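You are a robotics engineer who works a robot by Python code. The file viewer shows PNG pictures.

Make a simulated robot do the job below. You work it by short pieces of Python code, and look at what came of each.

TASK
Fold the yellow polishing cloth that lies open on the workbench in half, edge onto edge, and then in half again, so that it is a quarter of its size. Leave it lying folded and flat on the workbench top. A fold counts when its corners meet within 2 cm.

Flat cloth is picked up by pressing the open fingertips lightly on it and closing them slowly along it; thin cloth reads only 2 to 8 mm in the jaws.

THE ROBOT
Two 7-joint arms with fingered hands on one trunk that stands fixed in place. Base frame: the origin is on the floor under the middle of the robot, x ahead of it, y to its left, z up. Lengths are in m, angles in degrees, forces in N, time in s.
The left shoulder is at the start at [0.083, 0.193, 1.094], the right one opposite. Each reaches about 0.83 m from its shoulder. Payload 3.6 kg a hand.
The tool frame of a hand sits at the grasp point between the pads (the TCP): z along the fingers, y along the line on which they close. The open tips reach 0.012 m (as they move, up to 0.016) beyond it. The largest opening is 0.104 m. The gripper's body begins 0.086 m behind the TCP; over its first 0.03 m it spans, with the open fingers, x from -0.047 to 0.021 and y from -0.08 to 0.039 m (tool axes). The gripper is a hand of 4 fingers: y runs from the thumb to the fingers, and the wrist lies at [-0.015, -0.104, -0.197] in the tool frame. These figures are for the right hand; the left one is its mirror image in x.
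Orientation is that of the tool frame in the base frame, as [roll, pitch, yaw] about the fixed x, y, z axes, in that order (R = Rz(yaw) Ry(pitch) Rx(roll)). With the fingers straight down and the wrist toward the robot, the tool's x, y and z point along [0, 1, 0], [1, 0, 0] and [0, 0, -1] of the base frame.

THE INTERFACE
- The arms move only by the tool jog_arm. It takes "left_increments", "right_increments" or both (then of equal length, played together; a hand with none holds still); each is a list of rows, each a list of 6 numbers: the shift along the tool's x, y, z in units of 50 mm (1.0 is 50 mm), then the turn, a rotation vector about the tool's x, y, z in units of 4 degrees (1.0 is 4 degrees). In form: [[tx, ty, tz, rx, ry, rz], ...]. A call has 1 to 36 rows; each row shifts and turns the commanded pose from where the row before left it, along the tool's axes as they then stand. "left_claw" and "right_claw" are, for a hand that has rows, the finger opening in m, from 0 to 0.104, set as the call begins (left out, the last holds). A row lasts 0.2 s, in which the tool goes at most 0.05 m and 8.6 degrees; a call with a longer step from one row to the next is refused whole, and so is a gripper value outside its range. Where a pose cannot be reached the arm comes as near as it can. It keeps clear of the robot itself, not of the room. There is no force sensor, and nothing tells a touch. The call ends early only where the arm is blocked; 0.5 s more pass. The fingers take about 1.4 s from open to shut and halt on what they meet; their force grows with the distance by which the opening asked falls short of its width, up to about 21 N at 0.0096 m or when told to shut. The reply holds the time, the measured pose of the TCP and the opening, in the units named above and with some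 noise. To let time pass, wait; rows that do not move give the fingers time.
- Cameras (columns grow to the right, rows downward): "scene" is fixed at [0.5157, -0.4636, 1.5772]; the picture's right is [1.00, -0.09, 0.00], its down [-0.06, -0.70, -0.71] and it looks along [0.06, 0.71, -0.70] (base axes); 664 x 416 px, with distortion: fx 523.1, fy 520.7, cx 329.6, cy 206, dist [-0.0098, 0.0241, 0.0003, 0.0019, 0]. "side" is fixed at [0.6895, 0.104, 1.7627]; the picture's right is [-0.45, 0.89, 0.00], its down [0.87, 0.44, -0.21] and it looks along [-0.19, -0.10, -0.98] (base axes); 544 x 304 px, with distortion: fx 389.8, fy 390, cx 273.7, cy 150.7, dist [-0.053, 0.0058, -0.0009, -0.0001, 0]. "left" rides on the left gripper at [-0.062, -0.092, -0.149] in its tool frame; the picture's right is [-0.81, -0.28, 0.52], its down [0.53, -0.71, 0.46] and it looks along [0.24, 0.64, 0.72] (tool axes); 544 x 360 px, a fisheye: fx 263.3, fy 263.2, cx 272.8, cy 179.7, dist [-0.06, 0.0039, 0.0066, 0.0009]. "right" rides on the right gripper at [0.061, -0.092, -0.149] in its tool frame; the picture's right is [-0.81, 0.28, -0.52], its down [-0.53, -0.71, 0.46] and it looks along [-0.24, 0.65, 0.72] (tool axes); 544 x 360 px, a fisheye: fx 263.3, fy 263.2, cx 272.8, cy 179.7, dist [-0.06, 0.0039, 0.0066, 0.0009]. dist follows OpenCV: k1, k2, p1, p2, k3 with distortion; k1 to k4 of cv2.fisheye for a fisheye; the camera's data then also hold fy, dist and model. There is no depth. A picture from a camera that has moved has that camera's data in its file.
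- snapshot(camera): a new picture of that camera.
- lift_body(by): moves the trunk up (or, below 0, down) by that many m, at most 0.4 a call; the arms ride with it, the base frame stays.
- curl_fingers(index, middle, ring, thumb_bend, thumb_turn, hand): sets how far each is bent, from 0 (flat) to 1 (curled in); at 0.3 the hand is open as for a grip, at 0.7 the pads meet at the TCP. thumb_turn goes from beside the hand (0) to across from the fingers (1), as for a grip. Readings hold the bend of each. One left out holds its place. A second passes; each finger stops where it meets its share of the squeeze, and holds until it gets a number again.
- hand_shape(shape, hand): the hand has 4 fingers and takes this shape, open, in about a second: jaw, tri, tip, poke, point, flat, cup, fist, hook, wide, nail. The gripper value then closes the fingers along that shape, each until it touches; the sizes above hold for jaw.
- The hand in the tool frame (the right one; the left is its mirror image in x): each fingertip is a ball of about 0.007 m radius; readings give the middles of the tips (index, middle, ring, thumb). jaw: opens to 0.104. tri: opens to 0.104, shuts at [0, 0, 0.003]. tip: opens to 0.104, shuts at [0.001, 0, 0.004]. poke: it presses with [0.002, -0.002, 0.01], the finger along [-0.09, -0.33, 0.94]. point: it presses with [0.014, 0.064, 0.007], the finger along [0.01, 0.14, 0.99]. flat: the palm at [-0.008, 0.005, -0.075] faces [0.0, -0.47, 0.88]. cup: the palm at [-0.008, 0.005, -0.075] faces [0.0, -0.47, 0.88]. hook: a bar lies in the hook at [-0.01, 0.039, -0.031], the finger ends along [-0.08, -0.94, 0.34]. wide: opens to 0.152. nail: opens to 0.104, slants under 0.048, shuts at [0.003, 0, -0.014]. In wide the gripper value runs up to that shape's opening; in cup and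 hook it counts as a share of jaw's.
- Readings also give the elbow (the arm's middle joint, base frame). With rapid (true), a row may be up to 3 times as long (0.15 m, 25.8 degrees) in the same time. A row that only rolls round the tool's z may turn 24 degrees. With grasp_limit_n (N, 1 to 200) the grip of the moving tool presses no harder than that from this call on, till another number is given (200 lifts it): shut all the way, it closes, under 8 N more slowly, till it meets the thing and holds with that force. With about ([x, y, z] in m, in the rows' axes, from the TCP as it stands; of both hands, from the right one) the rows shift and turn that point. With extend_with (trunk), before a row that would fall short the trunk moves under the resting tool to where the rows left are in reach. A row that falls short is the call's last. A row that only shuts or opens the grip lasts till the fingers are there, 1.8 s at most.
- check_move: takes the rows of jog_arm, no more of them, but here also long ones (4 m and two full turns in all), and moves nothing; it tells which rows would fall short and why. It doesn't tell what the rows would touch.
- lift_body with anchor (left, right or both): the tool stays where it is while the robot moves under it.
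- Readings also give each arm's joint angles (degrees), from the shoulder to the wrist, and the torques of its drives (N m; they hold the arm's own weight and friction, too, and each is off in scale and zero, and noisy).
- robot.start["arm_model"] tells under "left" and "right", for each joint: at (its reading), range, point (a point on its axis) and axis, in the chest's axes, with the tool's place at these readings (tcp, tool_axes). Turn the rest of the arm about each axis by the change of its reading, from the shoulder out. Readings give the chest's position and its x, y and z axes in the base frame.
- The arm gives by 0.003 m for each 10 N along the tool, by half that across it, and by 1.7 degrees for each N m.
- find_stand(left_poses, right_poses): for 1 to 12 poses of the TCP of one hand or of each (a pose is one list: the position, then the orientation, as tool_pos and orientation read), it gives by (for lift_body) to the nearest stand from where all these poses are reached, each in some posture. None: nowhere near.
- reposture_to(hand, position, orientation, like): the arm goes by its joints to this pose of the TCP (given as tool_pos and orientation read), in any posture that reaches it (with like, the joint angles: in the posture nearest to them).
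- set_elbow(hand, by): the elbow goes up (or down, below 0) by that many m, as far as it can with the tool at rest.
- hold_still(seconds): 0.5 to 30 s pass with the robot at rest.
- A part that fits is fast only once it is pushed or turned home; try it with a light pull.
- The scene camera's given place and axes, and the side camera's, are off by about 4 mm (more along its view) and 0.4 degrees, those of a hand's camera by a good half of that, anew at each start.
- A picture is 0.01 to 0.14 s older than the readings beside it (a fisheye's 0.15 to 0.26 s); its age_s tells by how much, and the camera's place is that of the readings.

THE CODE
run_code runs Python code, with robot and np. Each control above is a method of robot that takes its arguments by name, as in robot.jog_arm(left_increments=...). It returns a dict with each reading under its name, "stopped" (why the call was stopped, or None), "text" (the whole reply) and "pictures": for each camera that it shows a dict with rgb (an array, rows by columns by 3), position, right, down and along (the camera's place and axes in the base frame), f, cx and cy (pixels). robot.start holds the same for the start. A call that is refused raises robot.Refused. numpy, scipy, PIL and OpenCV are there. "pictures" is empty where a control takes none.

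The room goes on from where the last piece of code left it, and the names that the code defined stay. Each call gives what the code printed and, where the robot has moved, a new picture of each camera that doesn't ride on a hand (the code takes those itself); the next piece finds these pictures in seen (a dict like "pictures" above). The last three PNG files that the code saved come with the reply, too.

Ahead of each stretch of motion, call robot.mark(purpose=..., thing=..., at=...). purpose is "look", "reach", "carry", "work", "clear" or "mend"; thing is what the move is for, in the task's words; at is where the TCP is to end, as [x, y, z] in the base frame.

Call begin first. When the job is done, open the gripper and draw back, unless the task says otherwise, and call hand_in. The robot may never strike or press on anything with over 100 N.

Request:
begin()

```text
The code runs in /workdir/runs/start0.
time_s: 0.0
left_tool_pos: [0.445, 0.2453, 1.1426]
left_orientation: [180.0, 0.0, 90.0]
left_opening: 0.1036
left_shape: jaw
left_bend: [0.3, 0.3, 0.3, 0.3, 0.97]
left_fingertips: [[-0.0066, 0.0581, 0.0028], [0.0113, 0.0589, 0.0049], [0.028, 0.0601, -0.0005], [0.0, -0.0594, 0.0016]]
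left_joint angles: [128.2, 57.6, -42.0, 117.1, 83.7, -115.2, 51.1]
left_joint torques: [12.57, -0.32, 3.76, -1.54, -0.27, 0.48, 0.27]
left_elbow: [0.2656, 0.4443, 1.1313]
right_tool_pos: [0.4454, -0.1169, 1.1645]
right_orientation: [179.9, 0.1, 90.0]
right_opening: 0.1035
right_shape: jaw
right_bend: [0.3, 0.3, 0.3, 0.3, 0.97]
right_fingertips: [[0.0056, 0.0583, 0.0033], [-0.0114, 0.0593, 0.0045], [-0.0283, 0.0595, 0.0001], [0.0005, -0.0593, 0.0024]]
right_joint angles: [142.8, 38.8, -57.5, 113.8, -94.2, 114.8, -109.7]
right_joint torques: [11.72, -1.37, 5.21, -2.55, -0.57, -0.23, -0.02]
right_elbow: [0.3222, -0.3698, 1.1943]
trunk travel left (down, up): [-0.325, 0.211]
chest position: [0.067, 0.0011, 1.1054]
chest axes: [[0.8388, -0.0002, -0.5444], [0.0002, 1.0, 0.0], [0.5444, -0.0001, 0.8388]]
at 0 s; pictures: scene, side
```

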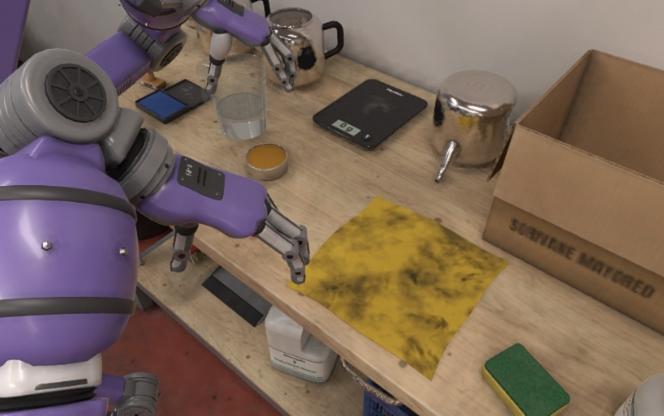

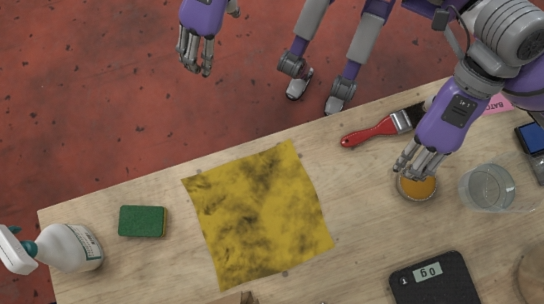

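```python
import numpy as np, cv2
from PIL import Image
print(robot.start.keys())
for k,v in robot.start.items():
    if k not in('pictures','text'): print(k,v)
P=robot.start['pictures']
for c in P:
    print(c,{k:v for k,v in P[c].items() if k!='rgb'})
    Image.fromarray(P[c]['rgb']).resize((P[c]['rgb'].shape[1]*2,P[c]['rgb'].shape[0]*2),Image.LANCZOS).save(f'{c}.png')
```

```text
dict_keys(['stopped', 'text', 'time_s', 'left_tool_pos', 'left_orientation', 'left_opening', 'left_shape', 'left_bend', 'left_fingertips', 'left_joint angles', 'left_joint torques', 'left_elbow', 'right_tool_pos', 'right_orientation', 'right_opening', 'right_shape', 'right_bend', 'right_fingertips', 'right_joint angles', 'right_joint torques', 'right_elbow', 'trunk travel left (down, up)', 'chest position', 'chest axes', 'pictures', 'arm_model'])
stopped None
time_s 0.0
left_tool_pos [0.445, 0.2453, 1.1426]
left_orientation [180.0, 0.0, 90.0]
left_opening 0.1036
left_shape jaw
left_bend [0.3, 0.3, 0.3, 0.3, 0.97]
left_fingertips [[-0.0066, 0.0581, 0.0028], [0.0113, 0.0589, 0.0049], [0.028, 0.0601, -0.0005], [0.0, -0.0594, 0.0016]]
left_joint angles [128.2, 57.6, -42.0, 117.1, 83.7, -115.2, 51.1]
left_joint torques [12.57, -0.32, 3.76, -1.54, -0.27, 0.48, 0.27]
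left_elbow [0.2656, 0.4443, 1.1313]
right_tool_pos [0.4454, -0.1169, 1.1645]
right_orientation [179.9, 0.1, 90.0]
right_opening 0.1035
right_shape jaw
right_bend [0.3, 0.3, 0.3, 0.3, 0.97]
right_fingertips [[0.0056, 0.0583, 0.0033], [-0.0114, 0.0593, 0.0045], [-0.0283, 0.0595, 0.0001], [0.0005, -0.0593, 0.0024]]
right_joint angles [142.8, 38.8, -57.5, 113.8, -94.2, 114.8, -109.7]
right_joint torques [11.72, -1.37, 5.21, -2.55, -0.57, -0.23, -0.02]
right_elbow [0.3222, -0.3698, 1.1943]
trunk travel left (down, up) [-0.325, 0.211]
chest position [0.067, 0.0011, 1.1054]
chest axes [[0.8388, -0.0002, -0.5444], [0.0002, 1.0, 0.0], [0.5444, -0.0001, 0.8388]]
arm_model {'left': {'at': [128.17, 57.58, -42.03, 117.08, 83.66, -115.17, 51.06], 'range': [[-66.0, 170.0], [-23.0, 147.0], [-147.0, 147.0], [2.0, 144.0], [-164.0, 164.0], [-115.0, 115.0], [-172.0, 172.0]], 'point': [[0.02, 0.1246, 0.0], [0.02, 0.1926, 0.0], [0.0595, 0.2716, 0.031], [0.1511, 0.4455, 0.1306], [0.143, 0.3978, 0.2143], [0.1028, 0.2599, 0.3474], [0.1545, 0.2599, 0.3286]], 'axis': [[0.0, -1.0, 0.0], [-0.618, 0.0, 0.7862], [-0.4215, -0.8441, -0.3313], [0.9067, -0.3982, -0.1389], [0.2049, 0.7039, -0.6801], [-0.2662, -0.6286, -0.7308], [-0.9396, 0.0, 0.3422]], 'slides': [False, False, False, False, False, False, False], 'tcp': [0.2978, 0.2449, 0.2389], 'tool_axes': [[0.0, 1.0, -0.0002], [0.8388, 0.0001, 0.5444], [0.5444, -0.0001, -0.8388]]}, 'right': {'at': [142.83, 38.8, -57.47, 113.82, -94.17, 114.84, -109.66], 'range': [[-66.0, 170.0], [-23.0, 147.0], [-147.0, 147.0], [2.0, 144.0], [-164.0, 164.0], [-115.0, 115.0], [-172.0, 172.0]], 'point': [[0.02, -0.1246, 0.0], [0.02, -0.1926, 0.0], [0.0641, -0.2513, 0.0581], [0.1637, -0.369, 0.2155], [0.1483, -0.2992, 0.2806], [0.0915, -0.1319, 0.3651], [0.1432, -0.1319, 0.3463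]], 'axis': [[0.0, -1.0, 0.0], [0.7968, 0.0, -0.6042], [0.4709, -0.6267, 0.6209], [-0.8754, -0.419, 0.241], [-0.2901, 0.8542, 0.4315], [-0.3219, 0.3375, -0.8846], [0.9397, 0.0001, -0.342]], 'slides': [False, False, False, False, False, False, False], 'tcp': [0.2865, -0.1169, 0.2566], 'tool_axes': [[0.0003, 1.0, 0.0011], [0.8386, -0.0009, 0.5447], [0.5447, 0.0007, -0.8386]]}}
scene {'position': array([ 0.5157, -0.4636,  1.5772]), 'right': array([ 0.9964, -0.085 ,  0.    ]), 'down': array([-0.0597, -0.7004, -0.7113]), 'along': array([ 0.0604,  0.7087, -0.7029]), 'f': 523.1, 'cx': 329.6, 'cy': 206.0, 'fy': 520.7, 'dist': array([-0.0098,  0.0241,  0.0003,  0.0019,  0.    ]), 'model': 'radial', 'age_s': 0.043}
right {'position': array([ 0.3535, -0.0566,  1.3132]), 'right': array([ 0.2732, -0.8099,  0.5189]), 'down': array([-0.7133, -0.5325, -0.4557]), 'along': array([ 0.6454, -0.2456, -0.7232]), 'f': 263.3, 'cx': 272.8, 'cy': 179.7, 'fy': 263.2, 'dist': array([-0.06  ,  0.0039,  0.0066,  0.0009]), 'model': 'fisheye', 'age_s': 0.197}
left {'position': array([0.3549, 0.1832, 1.2933]), 'right': array([-0.2762, -0.8097, -0.5177]), 'down': array([-0.7127,  0.534 , -0.455 ]), 'along': array([ 0.6449,  0.2433, -0.7246]), 'f': 263.3, 'cx': 272.8, 'cy': 179.7, 'fy': 263.2, 'dist': array([-0.06  ,  0.0039,  0.0066,  0.0009]), 'model': 'fisheye', 'age_s': 0.189}
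side {'position': array([0.6895, 0.104 , 1.7627]), 'right': array([-0.4479,  0.8941,  0.    ]), 'down': array([ 0.8733,  0.4374, -0.2147]), 'along': array([-0.1919, -0.0961, -0.9767]), 'f': 389.8, 'cx': 273.7, 'cy': 150.7, 'fy': 390.0, 'dist': array([-0.053 ,  0.0058, -0.0009, -0.0001,  0.    ]), 'model': 'radial', 'age_s': 0.029}
at 0 s; pictures: right.png, left.png, side.png
```

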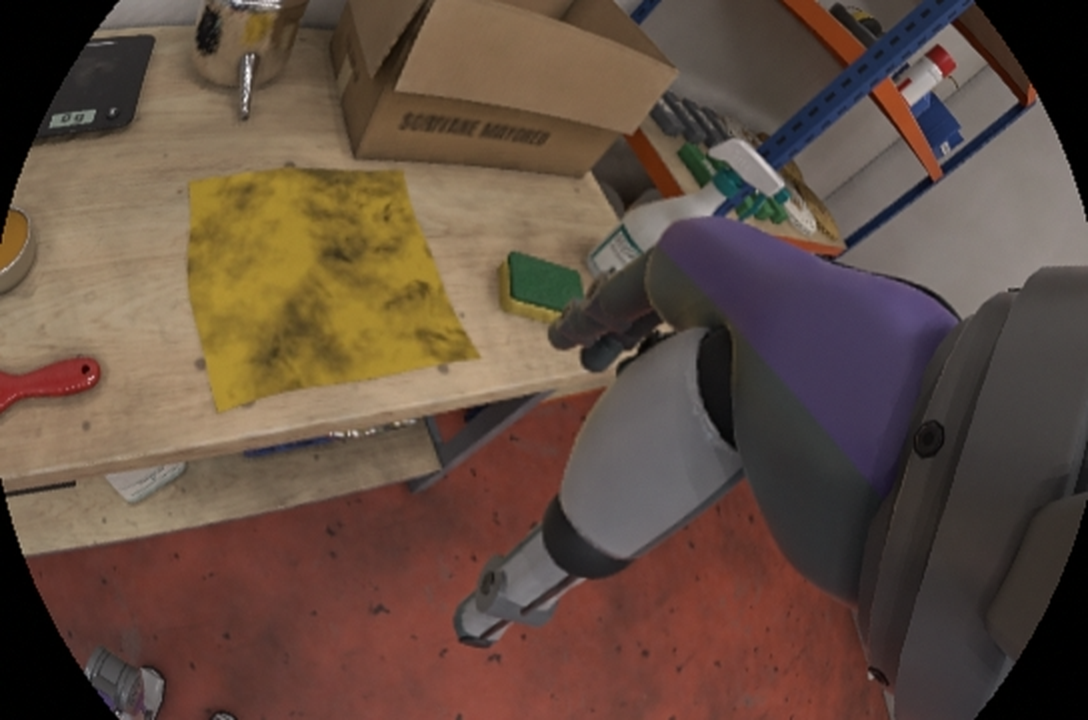

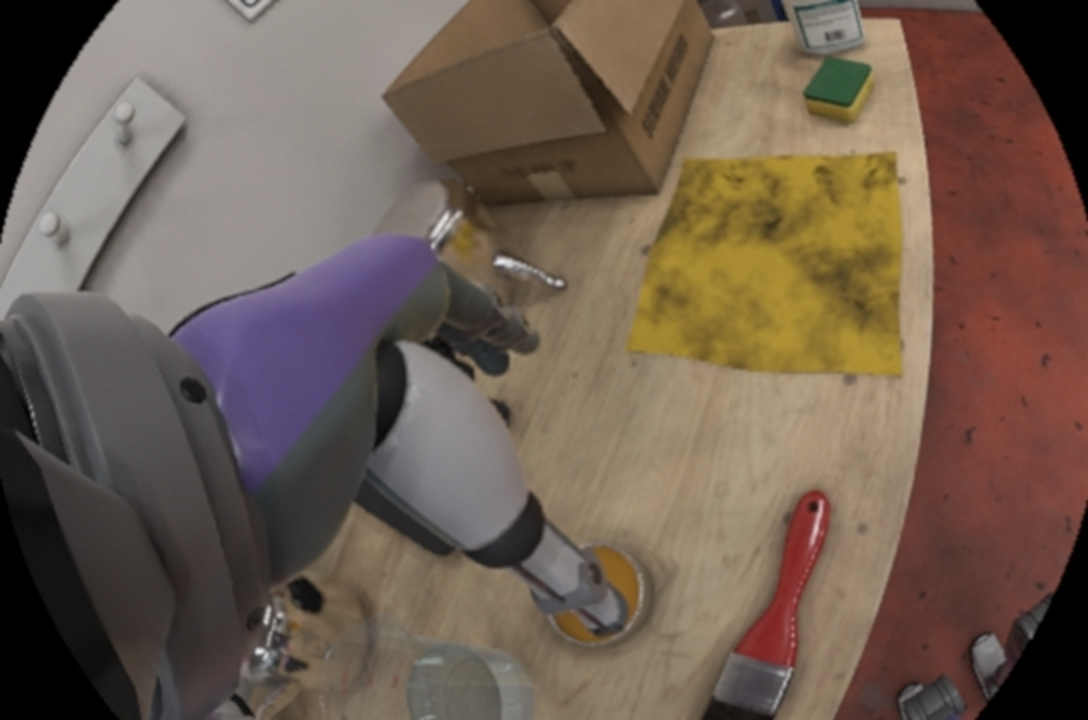

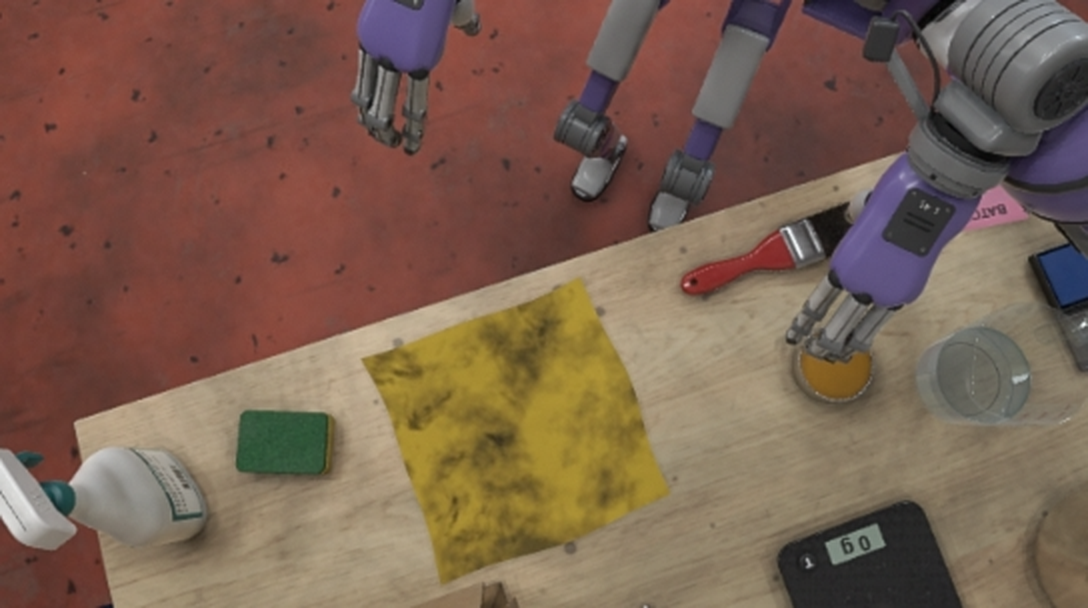

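```python
def K(c): return np.array([[c['f'],0,c['cx']],[0,c.get('fy',c['f']),c['cy']],[0,0,1]],float)
def Rc(c): return np.array([c['right'],c['down'],c['along']],float)
def ray(c,uv):
    p=np.array(uv,float).reshape(-1,1,2)
    if c['model']=='fisheye': n=cv2.fisheye.undistortPoints(p,K(c),np.array(c['dist'],float))
    else: n=cv2.undistortPoints(p,K(c),np.array(c['dist'],float))
    n=n.reshape(-1,2); d=np.c_[n,np.ones(len(n))]@Rc(c); d/=np.linalg.norm(d,axis=1)[:,None]
    return d if len(d)>1 else d[0]
def proj(c,X):
    X=np.array(X,float).reshape(-1,3); Y=(X-c['position'])@Rc(c).T
    if c['model']=='fisheye': u,_=cv2.fisheye.projectPoints(Y.reshape(-1,1,3),np.zeros(3),np.zeros(3),K(c),np.array(c['dist'],float))
    else: u,_=cv2.projectPoints(Y,np.zeros(3),np.zeros(3),K(c),np.array(c['dist'],float))
    u=u.reshape(-1,2); return u if len(u)>1 else u[0]
def onz(c,uv,z):
    d=ray(c,uv); o=np.array(c['position'])
    if d.ndim==1: return o+d*(z-o[2])/d[2]
    return o+d*((z-o[2])/d[:,2])[:,None]
def tri(obs):
    A=np.zeros((3,3));b=np.zeros(3)
    for c,uv in obs:
        d=ray(c,uv);M=np.eye(3)-np.outer(d,d);A+=M;b+=M@c['position']
    X=np.linalg.solve(A,b)
    return X,[np.round(proj(c,X)-uv,1) for c,uv in obs]
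def crop(c,uv,r=20,s=8):
    im=Image.fromarray(c['rgb']); u,v=[int(round(t)) for t in uv]
    return im.crop((u-r,v-r,u+r,v+r)).resize((2*r*s,2*r*s),Image.BICUBIC)
h=lambda u,v:((u+.5)/2-.5,(v+.5)/2-.5)
obs={'side':[h(582,279),h(362,358),h(441,583),h(669,492)],
'scene':[(290,286),(431,379),(507,263),(376,197)],
'right':[h(219,411),h(480,357),h(402,171),h(190,182)],
'left':[h(902,375),h(896,152),h(686,159),h(629,351)]}
for i,n in enumerate('ABCD'):
    print(n,*tri([(P[c],obs[c][i]) for c in obs]))
from PIL import ImageDraw
W=Image.new('RGB',(4*320,4*320))
for j,c in enumerate(obs):
    for i in range(4):
        uv=obs[c][i]; im=crop(P[c],uv); d=ImageDraw.Draw(im)
        x=(uv[0]-round(uv[0])+20.5)*8;y=(uv[1]-round(uv[1])+20.5)*8
        d.ellipse((x-3,y-3,x+3,y+3),outline=(255,0,0)); W.paste(im,(i*320,j*320))
W.save('corners.png')
Image.fromarray(P['scene']['rgb']).resize((664*2,416*2),Image.LANCZOS).save('scene.png')
```

```text
A [0.48540612 0.04450406 0.90061925] [array([-0.3,  3. ]), array([-6.4, -0.6]), array([ 2.7, -0.8]), array([ 0.1, -0.2])]
B [ 0.67672872 -0.13306233  0.90228894] [array([0.4, 3.3]), array([-4.9,  0.2]), array([1.6, 0.2]), array([ 0.6, -0.7])]
C [0.84715338 0.05839779 0.90349102] [array([0.5, 3. ]), array([-4. , -0.4]), array([1.5, 0.9]), array([ 0.4, -0.7])]
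D [0.65387691 0.23317537 0.90525507] [array([0.7, 2.6]), array([-4.3, -0.8]), array([2.1, 0.8]), array([ 0.3, -0.8])]
at 0 s; pictures: corners.png, scene.png
```

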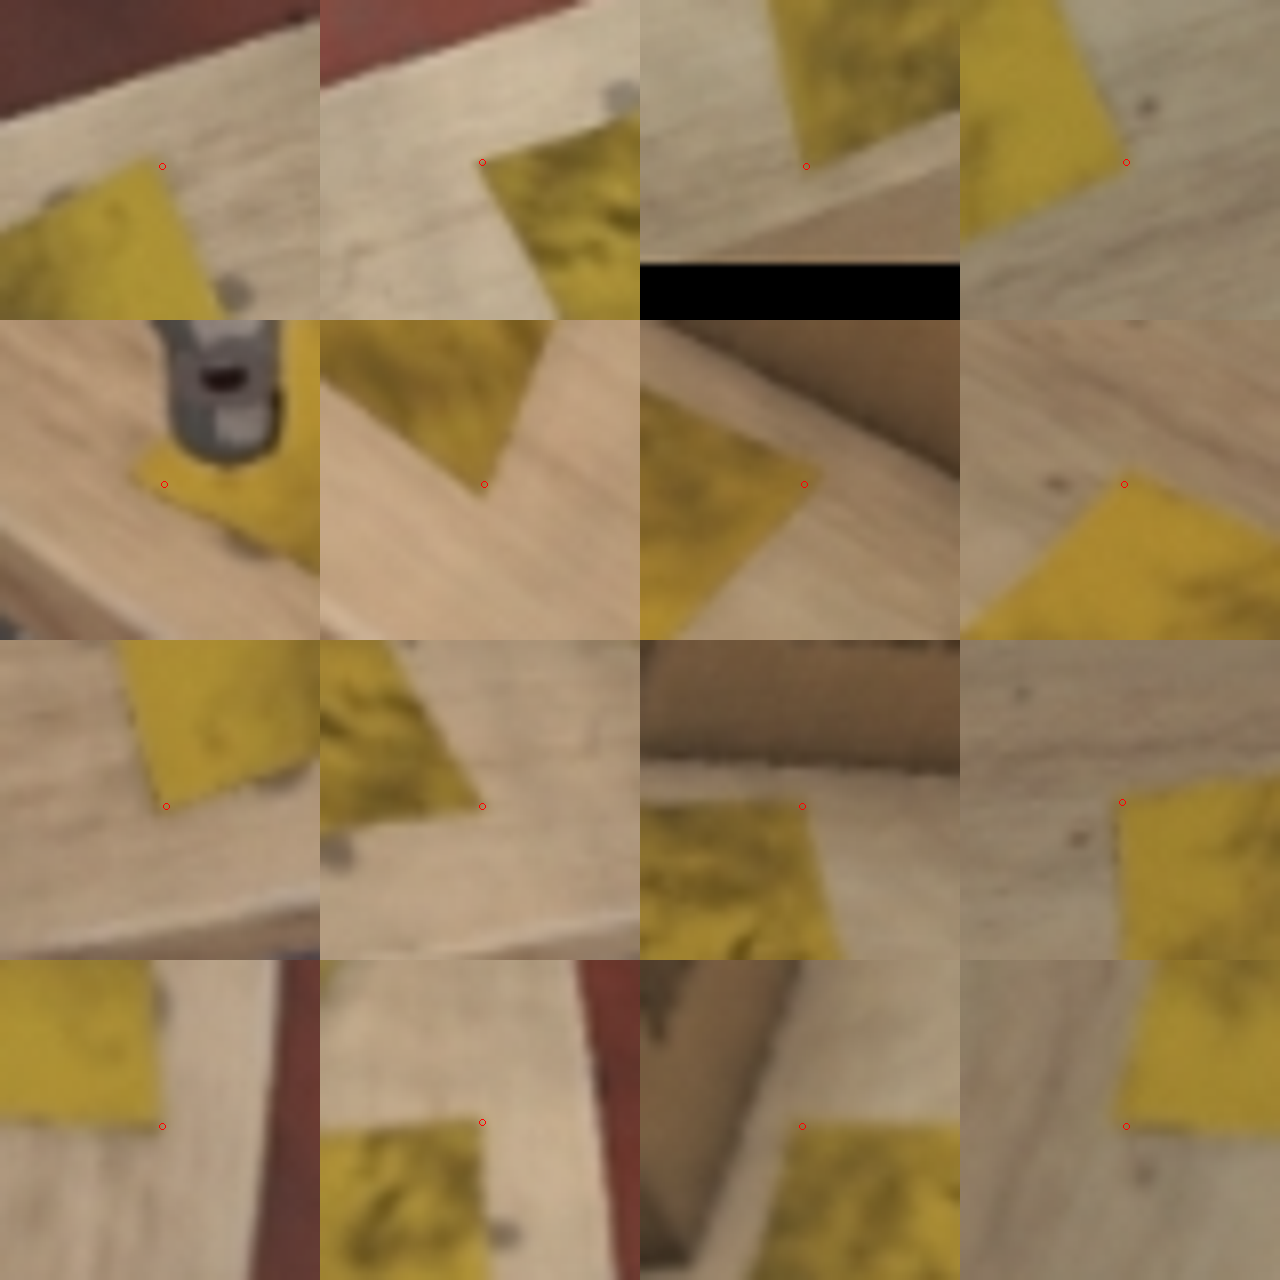

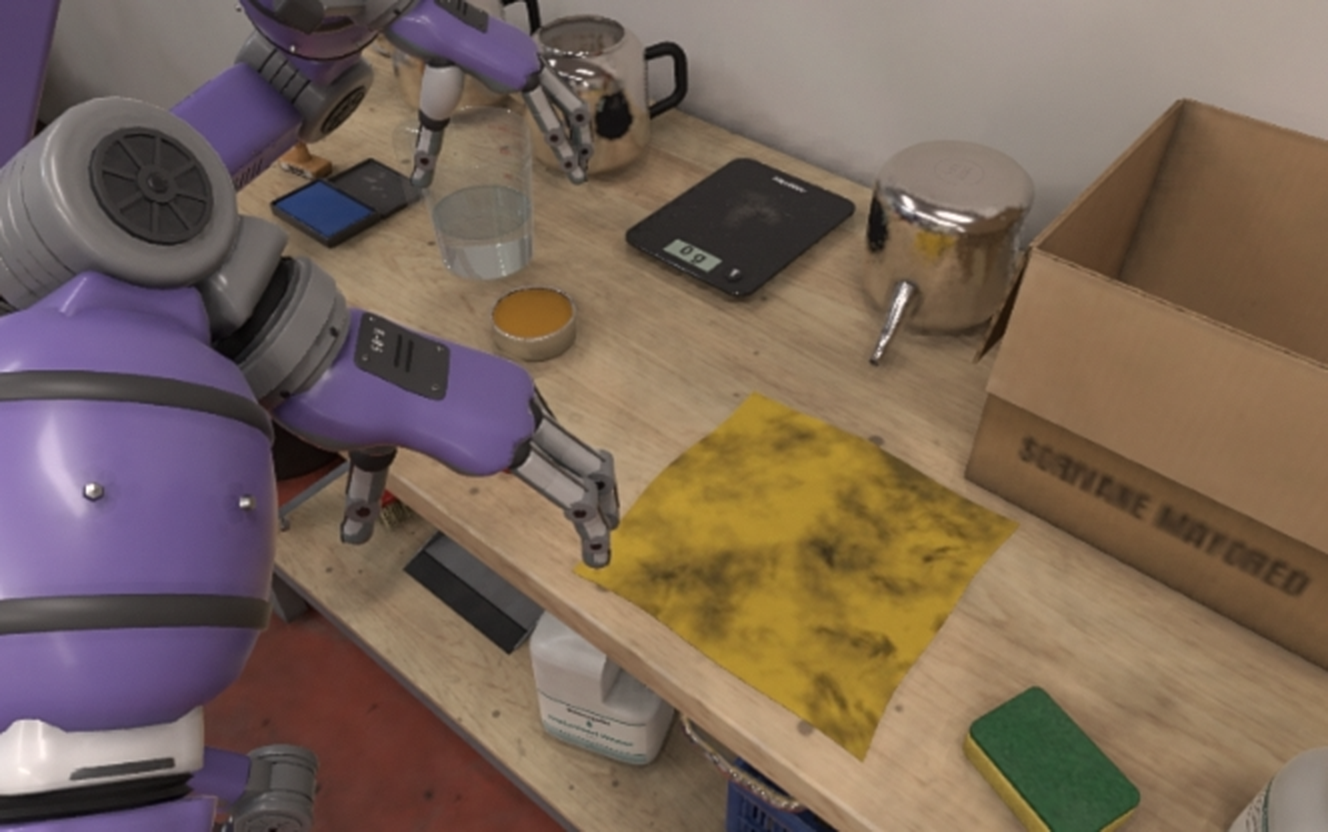

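```python
def grid(c,box,s,name,step=10):
    x0,y0,x1,y1=box
    im=Image.fromarray(c['rgb']).crop(box).resize(((x1-x0)*s,(y1-y0)*s),Image.BICUBIC); d=ImageDraw.Draw(im)
    for x in range((x0//step+1)*step,x1,step):
        X=(x-x0+.5)*s; d.line((X,0,X,6),fill=(0,255,255)); 
        if x%(2*step)==0: d.text((X-8,8),str(x),fill=(0,255,255))
    for y in range((y0//step+1)*step,y1,step):
        Y=(y-y0+.5)*s; d.line((0,Y,6,Y),fill=(0,255,255))
        if y%(2*step)==0: d.text((8,Y-5),str(y),fill=(0,255,255))
    im.save(name); return im
grid(P['scene'],(400,30,664,350),4,'a.png')
grid(P['right'],(70,0,370,220),4,'b.png')
grid(P['left'],(180,0,480,220),4,'c.png')
```

```text
at 0 s; pictures: a.png, b.png, c.png
```

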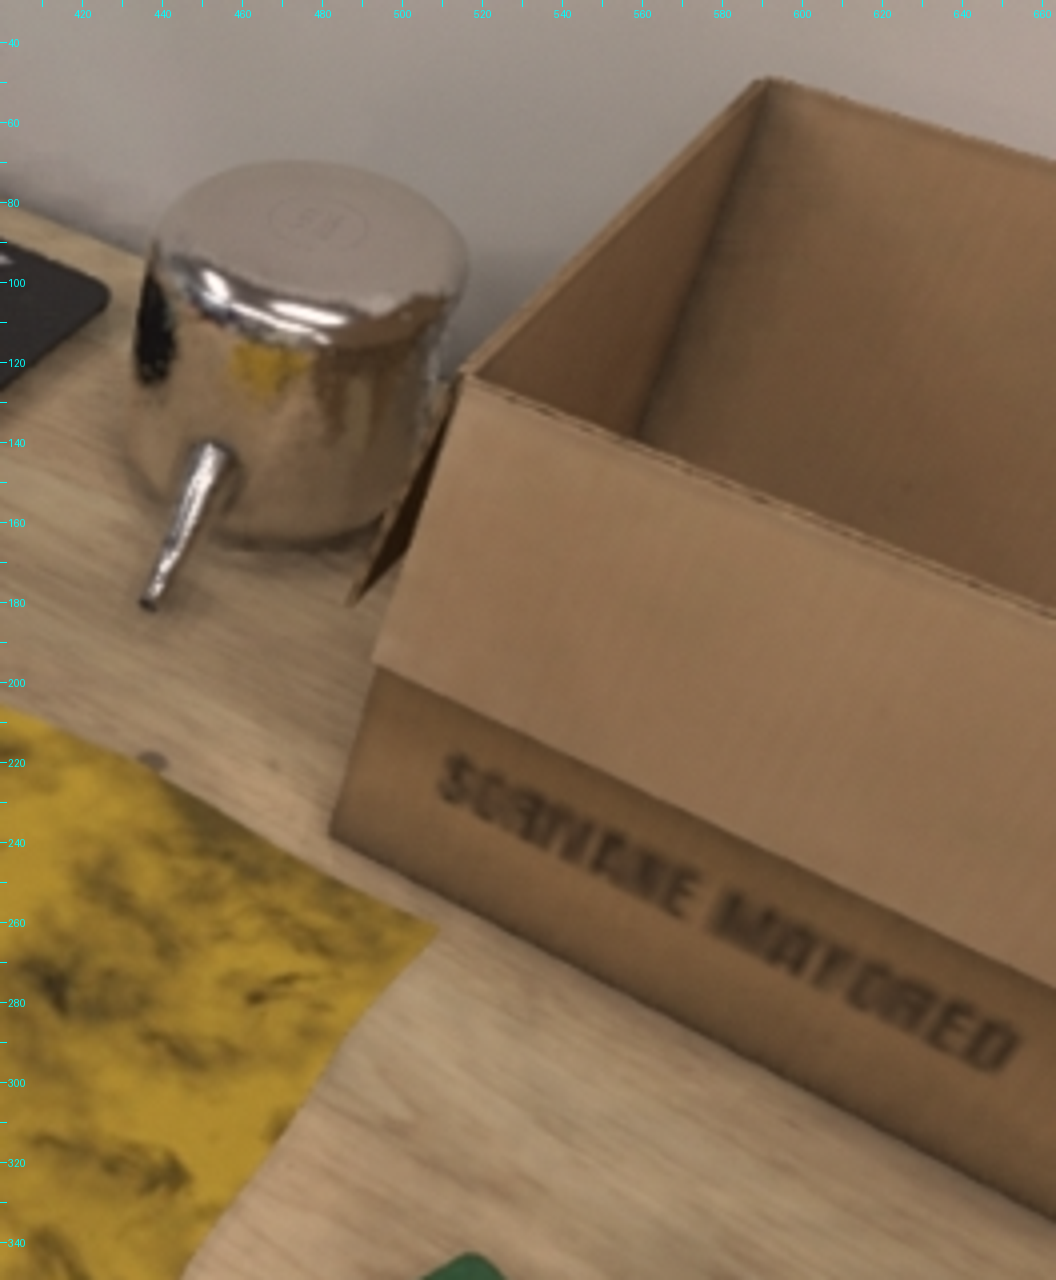

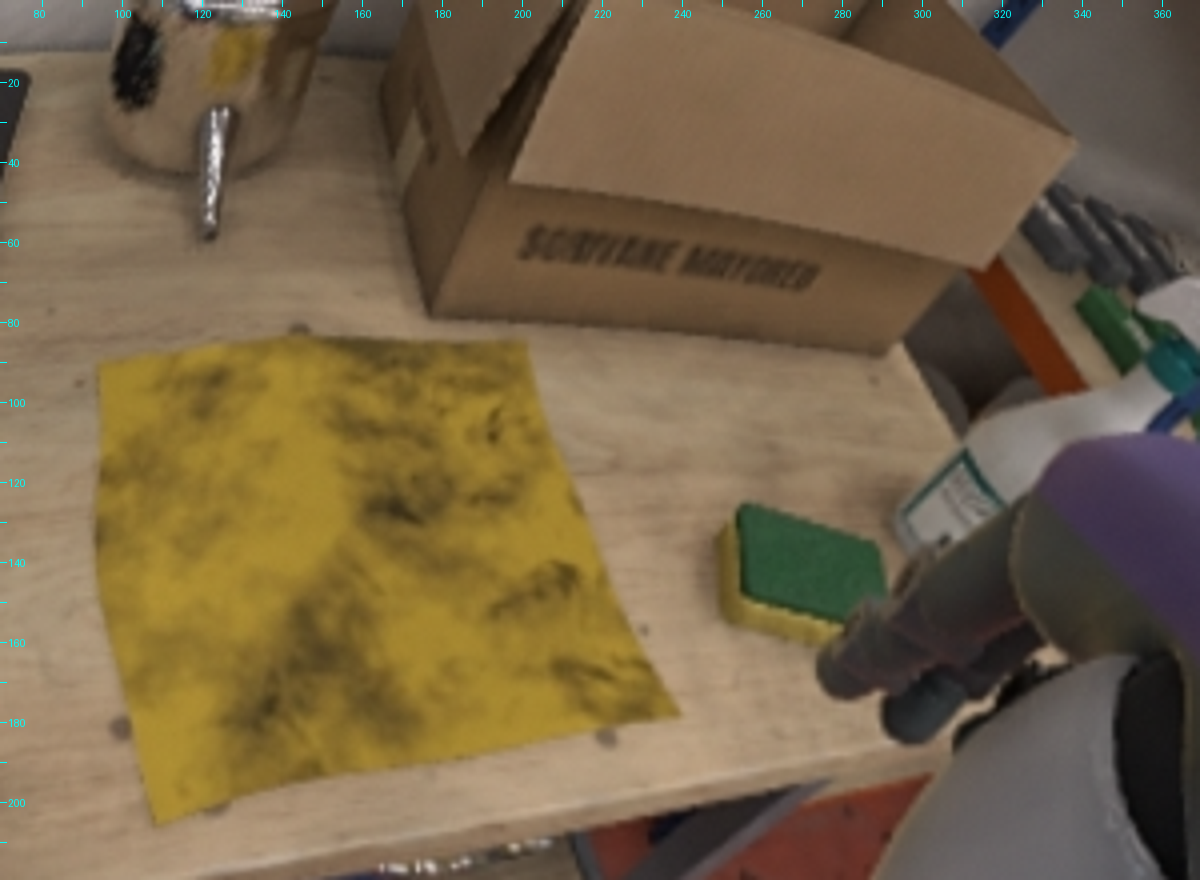

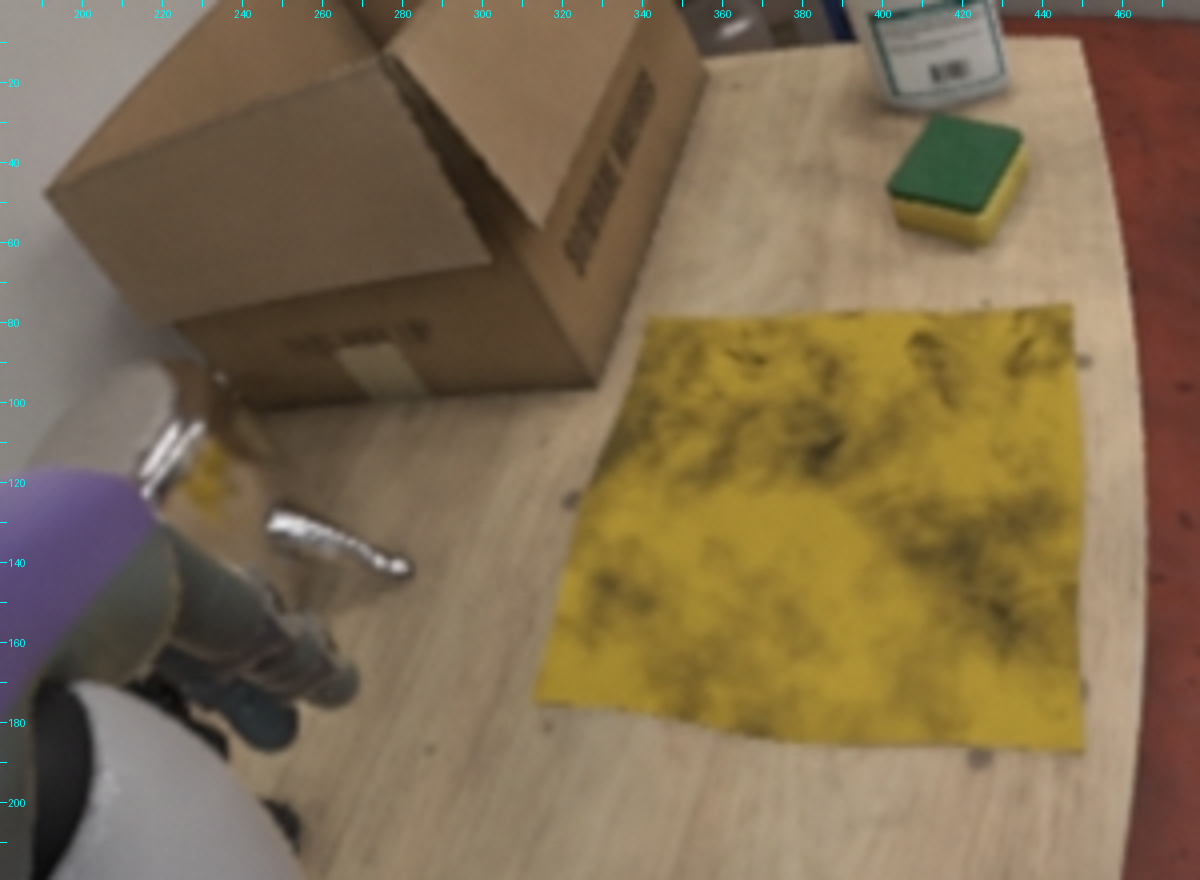

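```python
from scipy.optimize import least_squares
from scipy.spatial.transform import Rotation as Rot
def fc(cam,i,x,y):
    uv=obs[cam][i]; return (round(uv[0])-20+x/8-.5, round(uv[1])-20+y/8-.5)
pts={
'A':{'side':fc('side',0,151,154),'scene':fc('scene',0,131,150),'right':fc('right',0,158,179),'left':fc('left',0,161,169)},
'B':{'side':fc('side',1,160,161),'scene':fc('scene',1,163,179),'right':fc('right',1,165,169),'left':fc('left',1,163,158)},
'C':{'side':fc('side',2,165,178),'scene':fc('scene',2,184,150),'right':fc('right',2,163,156),'left':fc('left',2,151,155)},
'D':{'side':fc('side',3,169,167),'scene':fc('scene',3,167,150),'right':fc('right',3,157,157),'left':fc('left',3,153,169)},
'd1':{'side':h(600,311),'right':(70+122/4-.5,728/4-.5),'left':(180+980/4-.5,758/4-.5)},
'd2':{'side':h(398,342),'right':(70+606/4-.5,737/4-.5),'left':(180+1084/4-.5,361/4-.5),'scene':h(806,728)},
'd3':{'side':h(570,548),'right':(70+300/4-.5,330/4-.5),'left':(180+571/4-.5,499/4-.5),'scene':(400+152/4-.5,30+761/4-.5)},
'd4':{'side':fc('side',3,187,105),'right':(70+80/4-.5,383/4-.5),'left':(180+548/4-.5,727/4-.5),'scene':fc('scene',3,97,164)},
'boxb':{'right':(70+431/4-.5,316/4-.5),'left':(180+596/4-.5,386/4-.5),'scene':(400+329/4-.5,30+833/4-.5)},
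'flap1':{'right':(70+511/4-.5,181/4-.5),'left':(180+541/4-.5,229/4-.5),'scene':(400+373/4-.5,30+663/4-.5)},
'flap2':{'right':(70+463/4-.5,158/4-.5),'left':(180+493/4-.5,262/4-.5),'scene':(400+348/4-.5,30+607/4-.5)},
'top':{'left':(180+386/4-.5,56/4-.5),'scene':(400+465/4-.5,30+372/4-.5)},
'spout':{'right':(70+210/4-.5,238/4-.5),'left':(180+408/4-.5,569/4-.5),'scene':(400+148/4-.5,30+604/4-.5)},
'boxr':{'right':(70+886/4-.5,357/4-.5),'left':(180+708/4-.5,72/4-.5)},
'brushhole':{'side':h(688,285),'right':h(86,370),'left':h(813,506)},
}
cams=['side','scene','right','left']
def adj(c,p):
    c=dict(c);R=Rot.from_rotvec(p[3:]).as_matrix()
    c['position']=c['position']+p[:3]
    for k in('right','down','along'): c[k]=R@c[k]
    return c
names=list(pts); X0=np.array([tri([(P[c],uv) for c,uv in pts[n].items()])[0] for n in names])
flat=['A','B','C','D','d1','d2','d3','d4','boxb','boxr']
def res(x):
    cp=x[:24].reshape(4,6);X=x[25:].reshape(-1,3);r=[]
    for j,c in enumerate(cams):
        s=1 if j<2 else .6
        cc=adj(P[c],cp[j]); r+=list(cp[j,:3]/(.003*s))+list(cp[j,3:]/(np.radians(.3)*s))
        for i,n in enumerate(names):
            if c in pts[n]: r+=list((proj(cc,X[i])-pts[n][c])/.5)
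    for i,n in enumerate(names):
        if n in flat: r.append((X[i,2]-x[24]-(0.0015 if n in 'ABCD' else 0))/.0007)
    return np.array(r)
s=least_squares(res,np.r_[np.zeros(24),.9,X0.ravel()])
cp=s.x[:24].reshape(4,6);XX=dict(zip(names,s.x[25:].reshape(-1,3)))
cov=np.linalg.inv(s.jac.T@s.jac)
print('z',s.x[24],np.sqrt(cov[24,24]),'cost',s.cost)
np.set_printoptions(precision=4,suppress=True,linewidth=150)
print(cp[:,:3],np.degrees(cp[:,3:]))
CP=dict(zip(cams,cp)); ZT=s.x[24]
Q={c:adj(P[c],CP[c]) for c in cams}
e1=onz(Q['side'],h(76,422),ZT);e2=onz(Q['side'],h(880,162),ZT)
U=(e1-e2)/np.linalg.norm(e1-e2);V=np.array([-U[1],U[0],0]);print('U',U,np.degrees(np.arctan2(U[1],U[0])),e1,e2)
O=XX['A'].copy();O[2]=ZT
def uvw(X): X=np.array(X)-O; return np.stack([X@U,X@V,X[...,2]],-1)
for n in names: print(n,XX[n],uvw(XX[n]))
print('edge',uvw(e1),uvw(e2))
for n,uv,z in [('sponge',h(332,412),.03),('sponge',h(330,474),.03),('sponge',h(237,470),.03),('tin',h(833,372),.02),('glass',h(975,380),.03),('scale',h(780,548),.02),('scale',h(915,503),.02),('bottle',h(205,500),0.02),('brush',h(682,286),.01),('brush',h(815,240),.01)]:
    X=onz(Q['side'],uv,ZT+z);print(n,X,uvw(X))
```

```text
z 0.9021990320906584 0.002779684159298044 cost 34.70032061259302
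[[ 0.0021  0.0019  0.0043]
 [-0.0031  0.003  -0.0032]
 [ 0.0029 -0.0012 -0.0028]
 [-0.0026 -0.0006  0.0024]] [[ 0.2467 -0.1185 -0.234 ]
 [ 0.0265  0.3328  0.0854]
 [-0.2013 -0.0015 -0.0687]
 [-0.1026  0.1497  0.0454]]
U [ 0.7053 -0.7089  0.    ] -45.14483333140669 [ 0.8815 -0.3863  0.9022] [0.1935 0.3051 0.9022]
A [0.4807 0.0442 0.9037] [0.     0.     0.0015]
B [ 0.6742 -0.134   0.9033] [0.2628 0.0115 0.0011]
C [0.849  0.0602 0.9039] [0.2484 0.2724 0.0017]
D [0.6542 0.237  0.9034] [-0.0143  0.259   0.0012]
d1 [0.507  0.0826 0.9023] [-0.0086  0.0457  0.0001]
d2 [ 0.6405 -0.1053  0.902 ] [ 0.2187  0.0078 -0.0002]
d3 [0.7537 0.1658 0.9022] [0.1064 0.2793 0.    ]
d4 [0.6378 0.2351 0.9022] [-0.0246  0.246  -0.    ]
boxb [0.8193 0.1151 0.9028] [0.1886 0.2901 0.0006]
flap1 [0.8071 0.0986 1.0213] [0.1916 0.2698 0.1191]
flap2 [0.8063 0.1298 1.021 ] [0.169  0.2912 0.1188]
top [0.8179 0.1155 1.1429] [0.1873 0.2893 0.2407]
spout [0.7729 0.2613 0.9084] [0.0521 0.3603 0.0062]
boxr [ 1.0834 -0.1476  0.9022] [0.5611 0.292  0.    ]
brushhole [0.4347 0.162  0.9108] [-0.116   0.0505  0.0086]
edge [ 0.5879 -0.0196  0.    ] [-0.3876 -0.0196  0.    ]
sponge [ 0.7394 -0.1249  0.9322] [0.3023 0.0641 0.03  ]
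sponge [ 0.797  -0.0949  0.9322] [0.3217 0.1261 0.03  ]
sponge [ 0.8381 -0.1854  0.9322] [0.4149 0.0915 0.03  ]
tin [0.4586 0.3423 0.9222] [-0.2269  0.1946  0.02  ]
glass [0.4    0.4847 0.9322] [-0.3692  0.2535  0.03  ]
scale [0.6555 0.3626 0.9222] [-0.1025  0.3485  0.02  ]
scale [0.5497 0.4758 0.9222] [-0.2573  0.3533  0.02  ]
bottle [ 0.8826 -0.2037  0.9222] [0.4592 0.1101 0.02  ]
brush [0.4414 0.1537 0.9122] [-0.1053  0.0494  0.01  ]
brush [0.3234 0.2691 0.9122] [-0.2704  0.0471  0.01  ]
at 0 s; pictures: none, as the robot has not moved
```

```python
def W3(u,v,w=0): return O+u*U+v*V+np.array([0,0,w])
def Rtool(yaw,tilt=0,side=0):
    # yaw: heading of tool y in base (deg); tilt>0: fingers swing forward (+y); side>0: fingers swing toward tool +x
    y=np.array([np.cos(np.radians(yaw)),np.sin(np.radians(yaw)),0]);z=np.array([0,0,-1.]);x=np.cross(y,z)
    R=np.c_[x,y,z]
    return R@Rot.from_euler('y',side,degrees=True).as_matrix()@Rot.from_euler('x',-tilt,degrees=True).as_matrix()
def pose(p,R): return [float(t) for t in p]+[float(t) for t in Rot.from_matrix(R).as_euler('xyz',degrees=True)]
print(Rtool(0),Rtool(0,20)[:,2],Rtool(0,0,20)[:,2])
cor={'A':(0.015,0.015),'B':(0.245,0.025),'C':(0.235,0.25),'D':(0.0,0.245),'mR':(0.24,0.135)}
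for hand in('left','right'):
  for n,(u,v) in cor.items():
    for yaw in(-45,0,45):
      for tilt in (0,25):
        try:
            r=robot.find_stand(**{hand+'_poses':[pose(W3(u,v,.012),Rtool(yaw,tilt))]})
            print(hand,n,yaw,tilt,{k:v for k,v in r.items() if k not in('pictures','text','stopped')})
        except Exception as e: print(e)
print(r)
```

```text
[[ 0.  1.  0.]
 [ 1.  0.  0.]
 [ 0.  0. -1.]] [ 0.342   0.     -0.9397] [ 0.      0.342  -0.9397]
left A -45 0 {'by': 0.0}
left A -45 25 {'by': 0.0}
left A 0 0 {'by': 0.0}
left A 0 25 {'by': 0.0}
left A 45 0 {'by': 0.0}
left A 45 25 {'by': 0.0}
left B -45 0 {'by': -0.1}
left B -45 25 {'by': -0.1}
left B 0 0 {'by': 0.0}
left B 0 25 {'by': 0.0}
left B 45 0 {'by': None}
left B 45 25 {'by': None}
left C -45 0 {'by': None}
left C -45 25 {'by': None}
left C 0 0 {'by': None}
left C 0 25 {'by': -0.2}
left C 45 0 {'by': None}
left C 45 25 {'by': None}
left D -45 0 {'by': -0.1}
left D -45 25 {'by': 0.0}
left D 0 0 {'by': 0.0}
left D 0 25 {'by': 0.0}
left D 45 0 {'by': -0.1}
left D 45 25 {'by': 0.0}
left mR -45 0 {'by': None}
left mR -45 25 {'by': -0.2}
left mR 0 0 {'by': None}
left mR 0 25 {'by': -0.1}
left mR 45 0 {'by': None}
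left mR 45 25 {'by': None}
right A -45 0 {'by': 0.0}
right A -45 25 {'by': 0.0}
right A 0 0 {'by': 0.0}
right A 0 25 {'by': 0.0}
right A 45 0 {'by': 0.0}
right A 45 25 {'by': 0.0}
right B -45 0 {'by': -0.1}
right B -45 25 {'by': -0.1}
right B 0 0 {'by': -0.1}
right B 0 25 {'by': 0.0}
right B 45 0 {'by': -0.1}
right B 45 25 {'by': 0.0}
right C -45 0 {'by': None}
right C -45 25 {'by': None}
right C 0 0 {'by': None}
right C 0 25 {'by': None}
right C 45 0 {'by': None}
right C 45 25 {'by': None}
right D -45 0 {'by': None}
right D -45 25 {'by': None}
right D 0 0 {'by': None}
right D 0 25 {'by': 0.0}
right D 45 0 {'by': None}
right D 45 25 {'by': -0.1}
right mR -45 0 {'by': None}
right mR -45 25 {'by': None}
right mR 0 0 {'by': -0.1}
right mR 0 25 {'by': -0.1}
right mR 45 0 {'by': None}
right mR 45 25 {'by': -0.2}
{'stopped': None, 'text': 'by: -0.2', 'by': -0.2, 'pictures': {}}
at 0 s; pictures: scene, side
```

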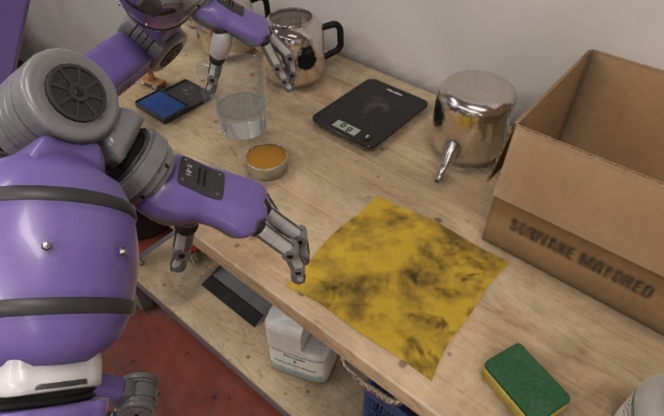

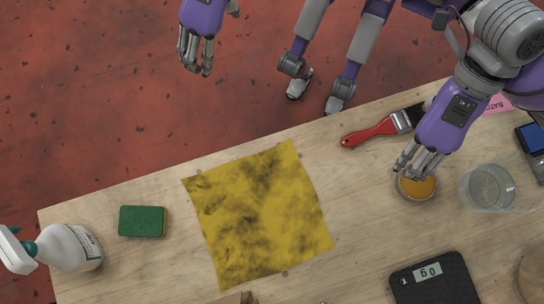

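```python
from scipy.spatial.transform import Slerp
S=robot.start
def rd(r,hand): return np.array(r[hand+'_tool_pos']),Rot.from_euler('xyz',r[hand+'_orientation'],degrees=True).as_matrix()
CMD={hd:rd(S,hd) for hd in('left','right')}
def rows_from(start,poses):
    p,R=start;out=[]
    for q,Rq in poses:
        out.append([float(t) for t in np.r_[R.T@(q-p)/.05,np.degrees(Rot.from_matrix(R.T@Rq).as_rotvec())/4]]);p,R=q,Rq
    return out
def show(r,keys=('tool_pos','orientation','opening','fingertips','bend','elbow','joint angles','joint torques')):
    print('t',r.get('time_s'),'stopped',r['stopped'],'chest',r.get('chest position'))
    for hd in('left','right'):
        for k in keys: print(' ',hd,k,r[hd+'_'+k])
        p,R=rd(r,hd);print(' ',hd,'uvw',uvw(p),'err',p-CMD[hd][0],np.degrees(Rot.from_matrix(R@CMD[hd][1].T).as_rotvec()))
def chk(L=None,Rr=None):
    kw={}
    if L: kw['left_increments']=rows_from(CMD['left'],L)
    if Rr: kw['right_increments']=rows_from(CMD['right'],Rr)
    return robot.check_move(**kw)['text']
for yl,yr in((-45,-45),(-30,-30)):
  for pull in(-0.11,):
    Lp=[(W3(.012,.24,.08),Rtool(yl)),(W3(.012,.24,.012),Rtool(yl)),(W3(pull,.24,.09),Rtool(yl)),(W3(-.03,.245,.11),Rtool(yl)),(W3(.05,.25,.07),Rtool(yl)),(W3(.09,.25,.025),Rtool(yl))]
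    Rp=[(W3(.025,.02,.08),Rtool(yr)),(W3(.025,.02,.012),Rtool(yr)),(W3(pull+.013,.02,.09),Rtool(yr)),(W3(-.017,.025,.11),Rtool(yr)),(W3(.063,.03,.07),Rtool(yr)),(W3(.103,.03,.025),Rtool(yr))]
    print(yl,yr,chk(Lp,Rp))
# glass
print(tri([(Q['scene'],h(484,240)),(Q['side'],h(965,378))]))
for z in(.12,.15,.18): print(z,proj(Q['scene'],np.array([.39,.49,ZT+z]))*2,proj(Q['side'],np.array([.39,.49,ZT+z]))*2)
grid(P['scene'],(130,0,360,190),5,'a.png');grid(P['side'],(380,80,544,304),5,'b.png')
```

```text
-45 -45 every row is in reach
left fingertips at the last pose, as now bent (base frame): [[0.759, 0.111, 0.925], [0.772, 0.122, 0.924], [0.784, 0.134, 0.928], [0.68, 0.198, 0.926]]
right fingertips at the last pose, as now bent (base frame): [[0.62, -0.044, 0.924], [0.609, -0.057, 0.923], [0.597, -0.069, 0.927], [0.533, 0.035, 0.925]]
-30 -30 every row is in reach
left fingertips at the last pose, as now bent (base frame): [[0.769, 0.122, 0.925], [0.779, 0.136, 0.924], [0.788, 0.151, 0.928], [0.671, 0.186, 0.926]]
right fingertips at the last pose, as now bent (base frame): [[0.628, -0.031, 0.924], [0.62, -0.046, 0.923], [0.612, -0.061, 0.927], [0.524, 0.022, 0.925]]
(array([0.3985, 0.4792, 0.92  ]), [array([0., 0.]), array([ 0.1, -0. ])])
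0.12 [463.0878 150.4838] [1031.3601  362.278 ]
0.15 [458.9587 123.7304] [1050.3261  357.9476]
0.18 [454.6601  95.8673] [1070.7955  353.2609]
at 0 s; pictures: scene, side, a.png, b.png
```

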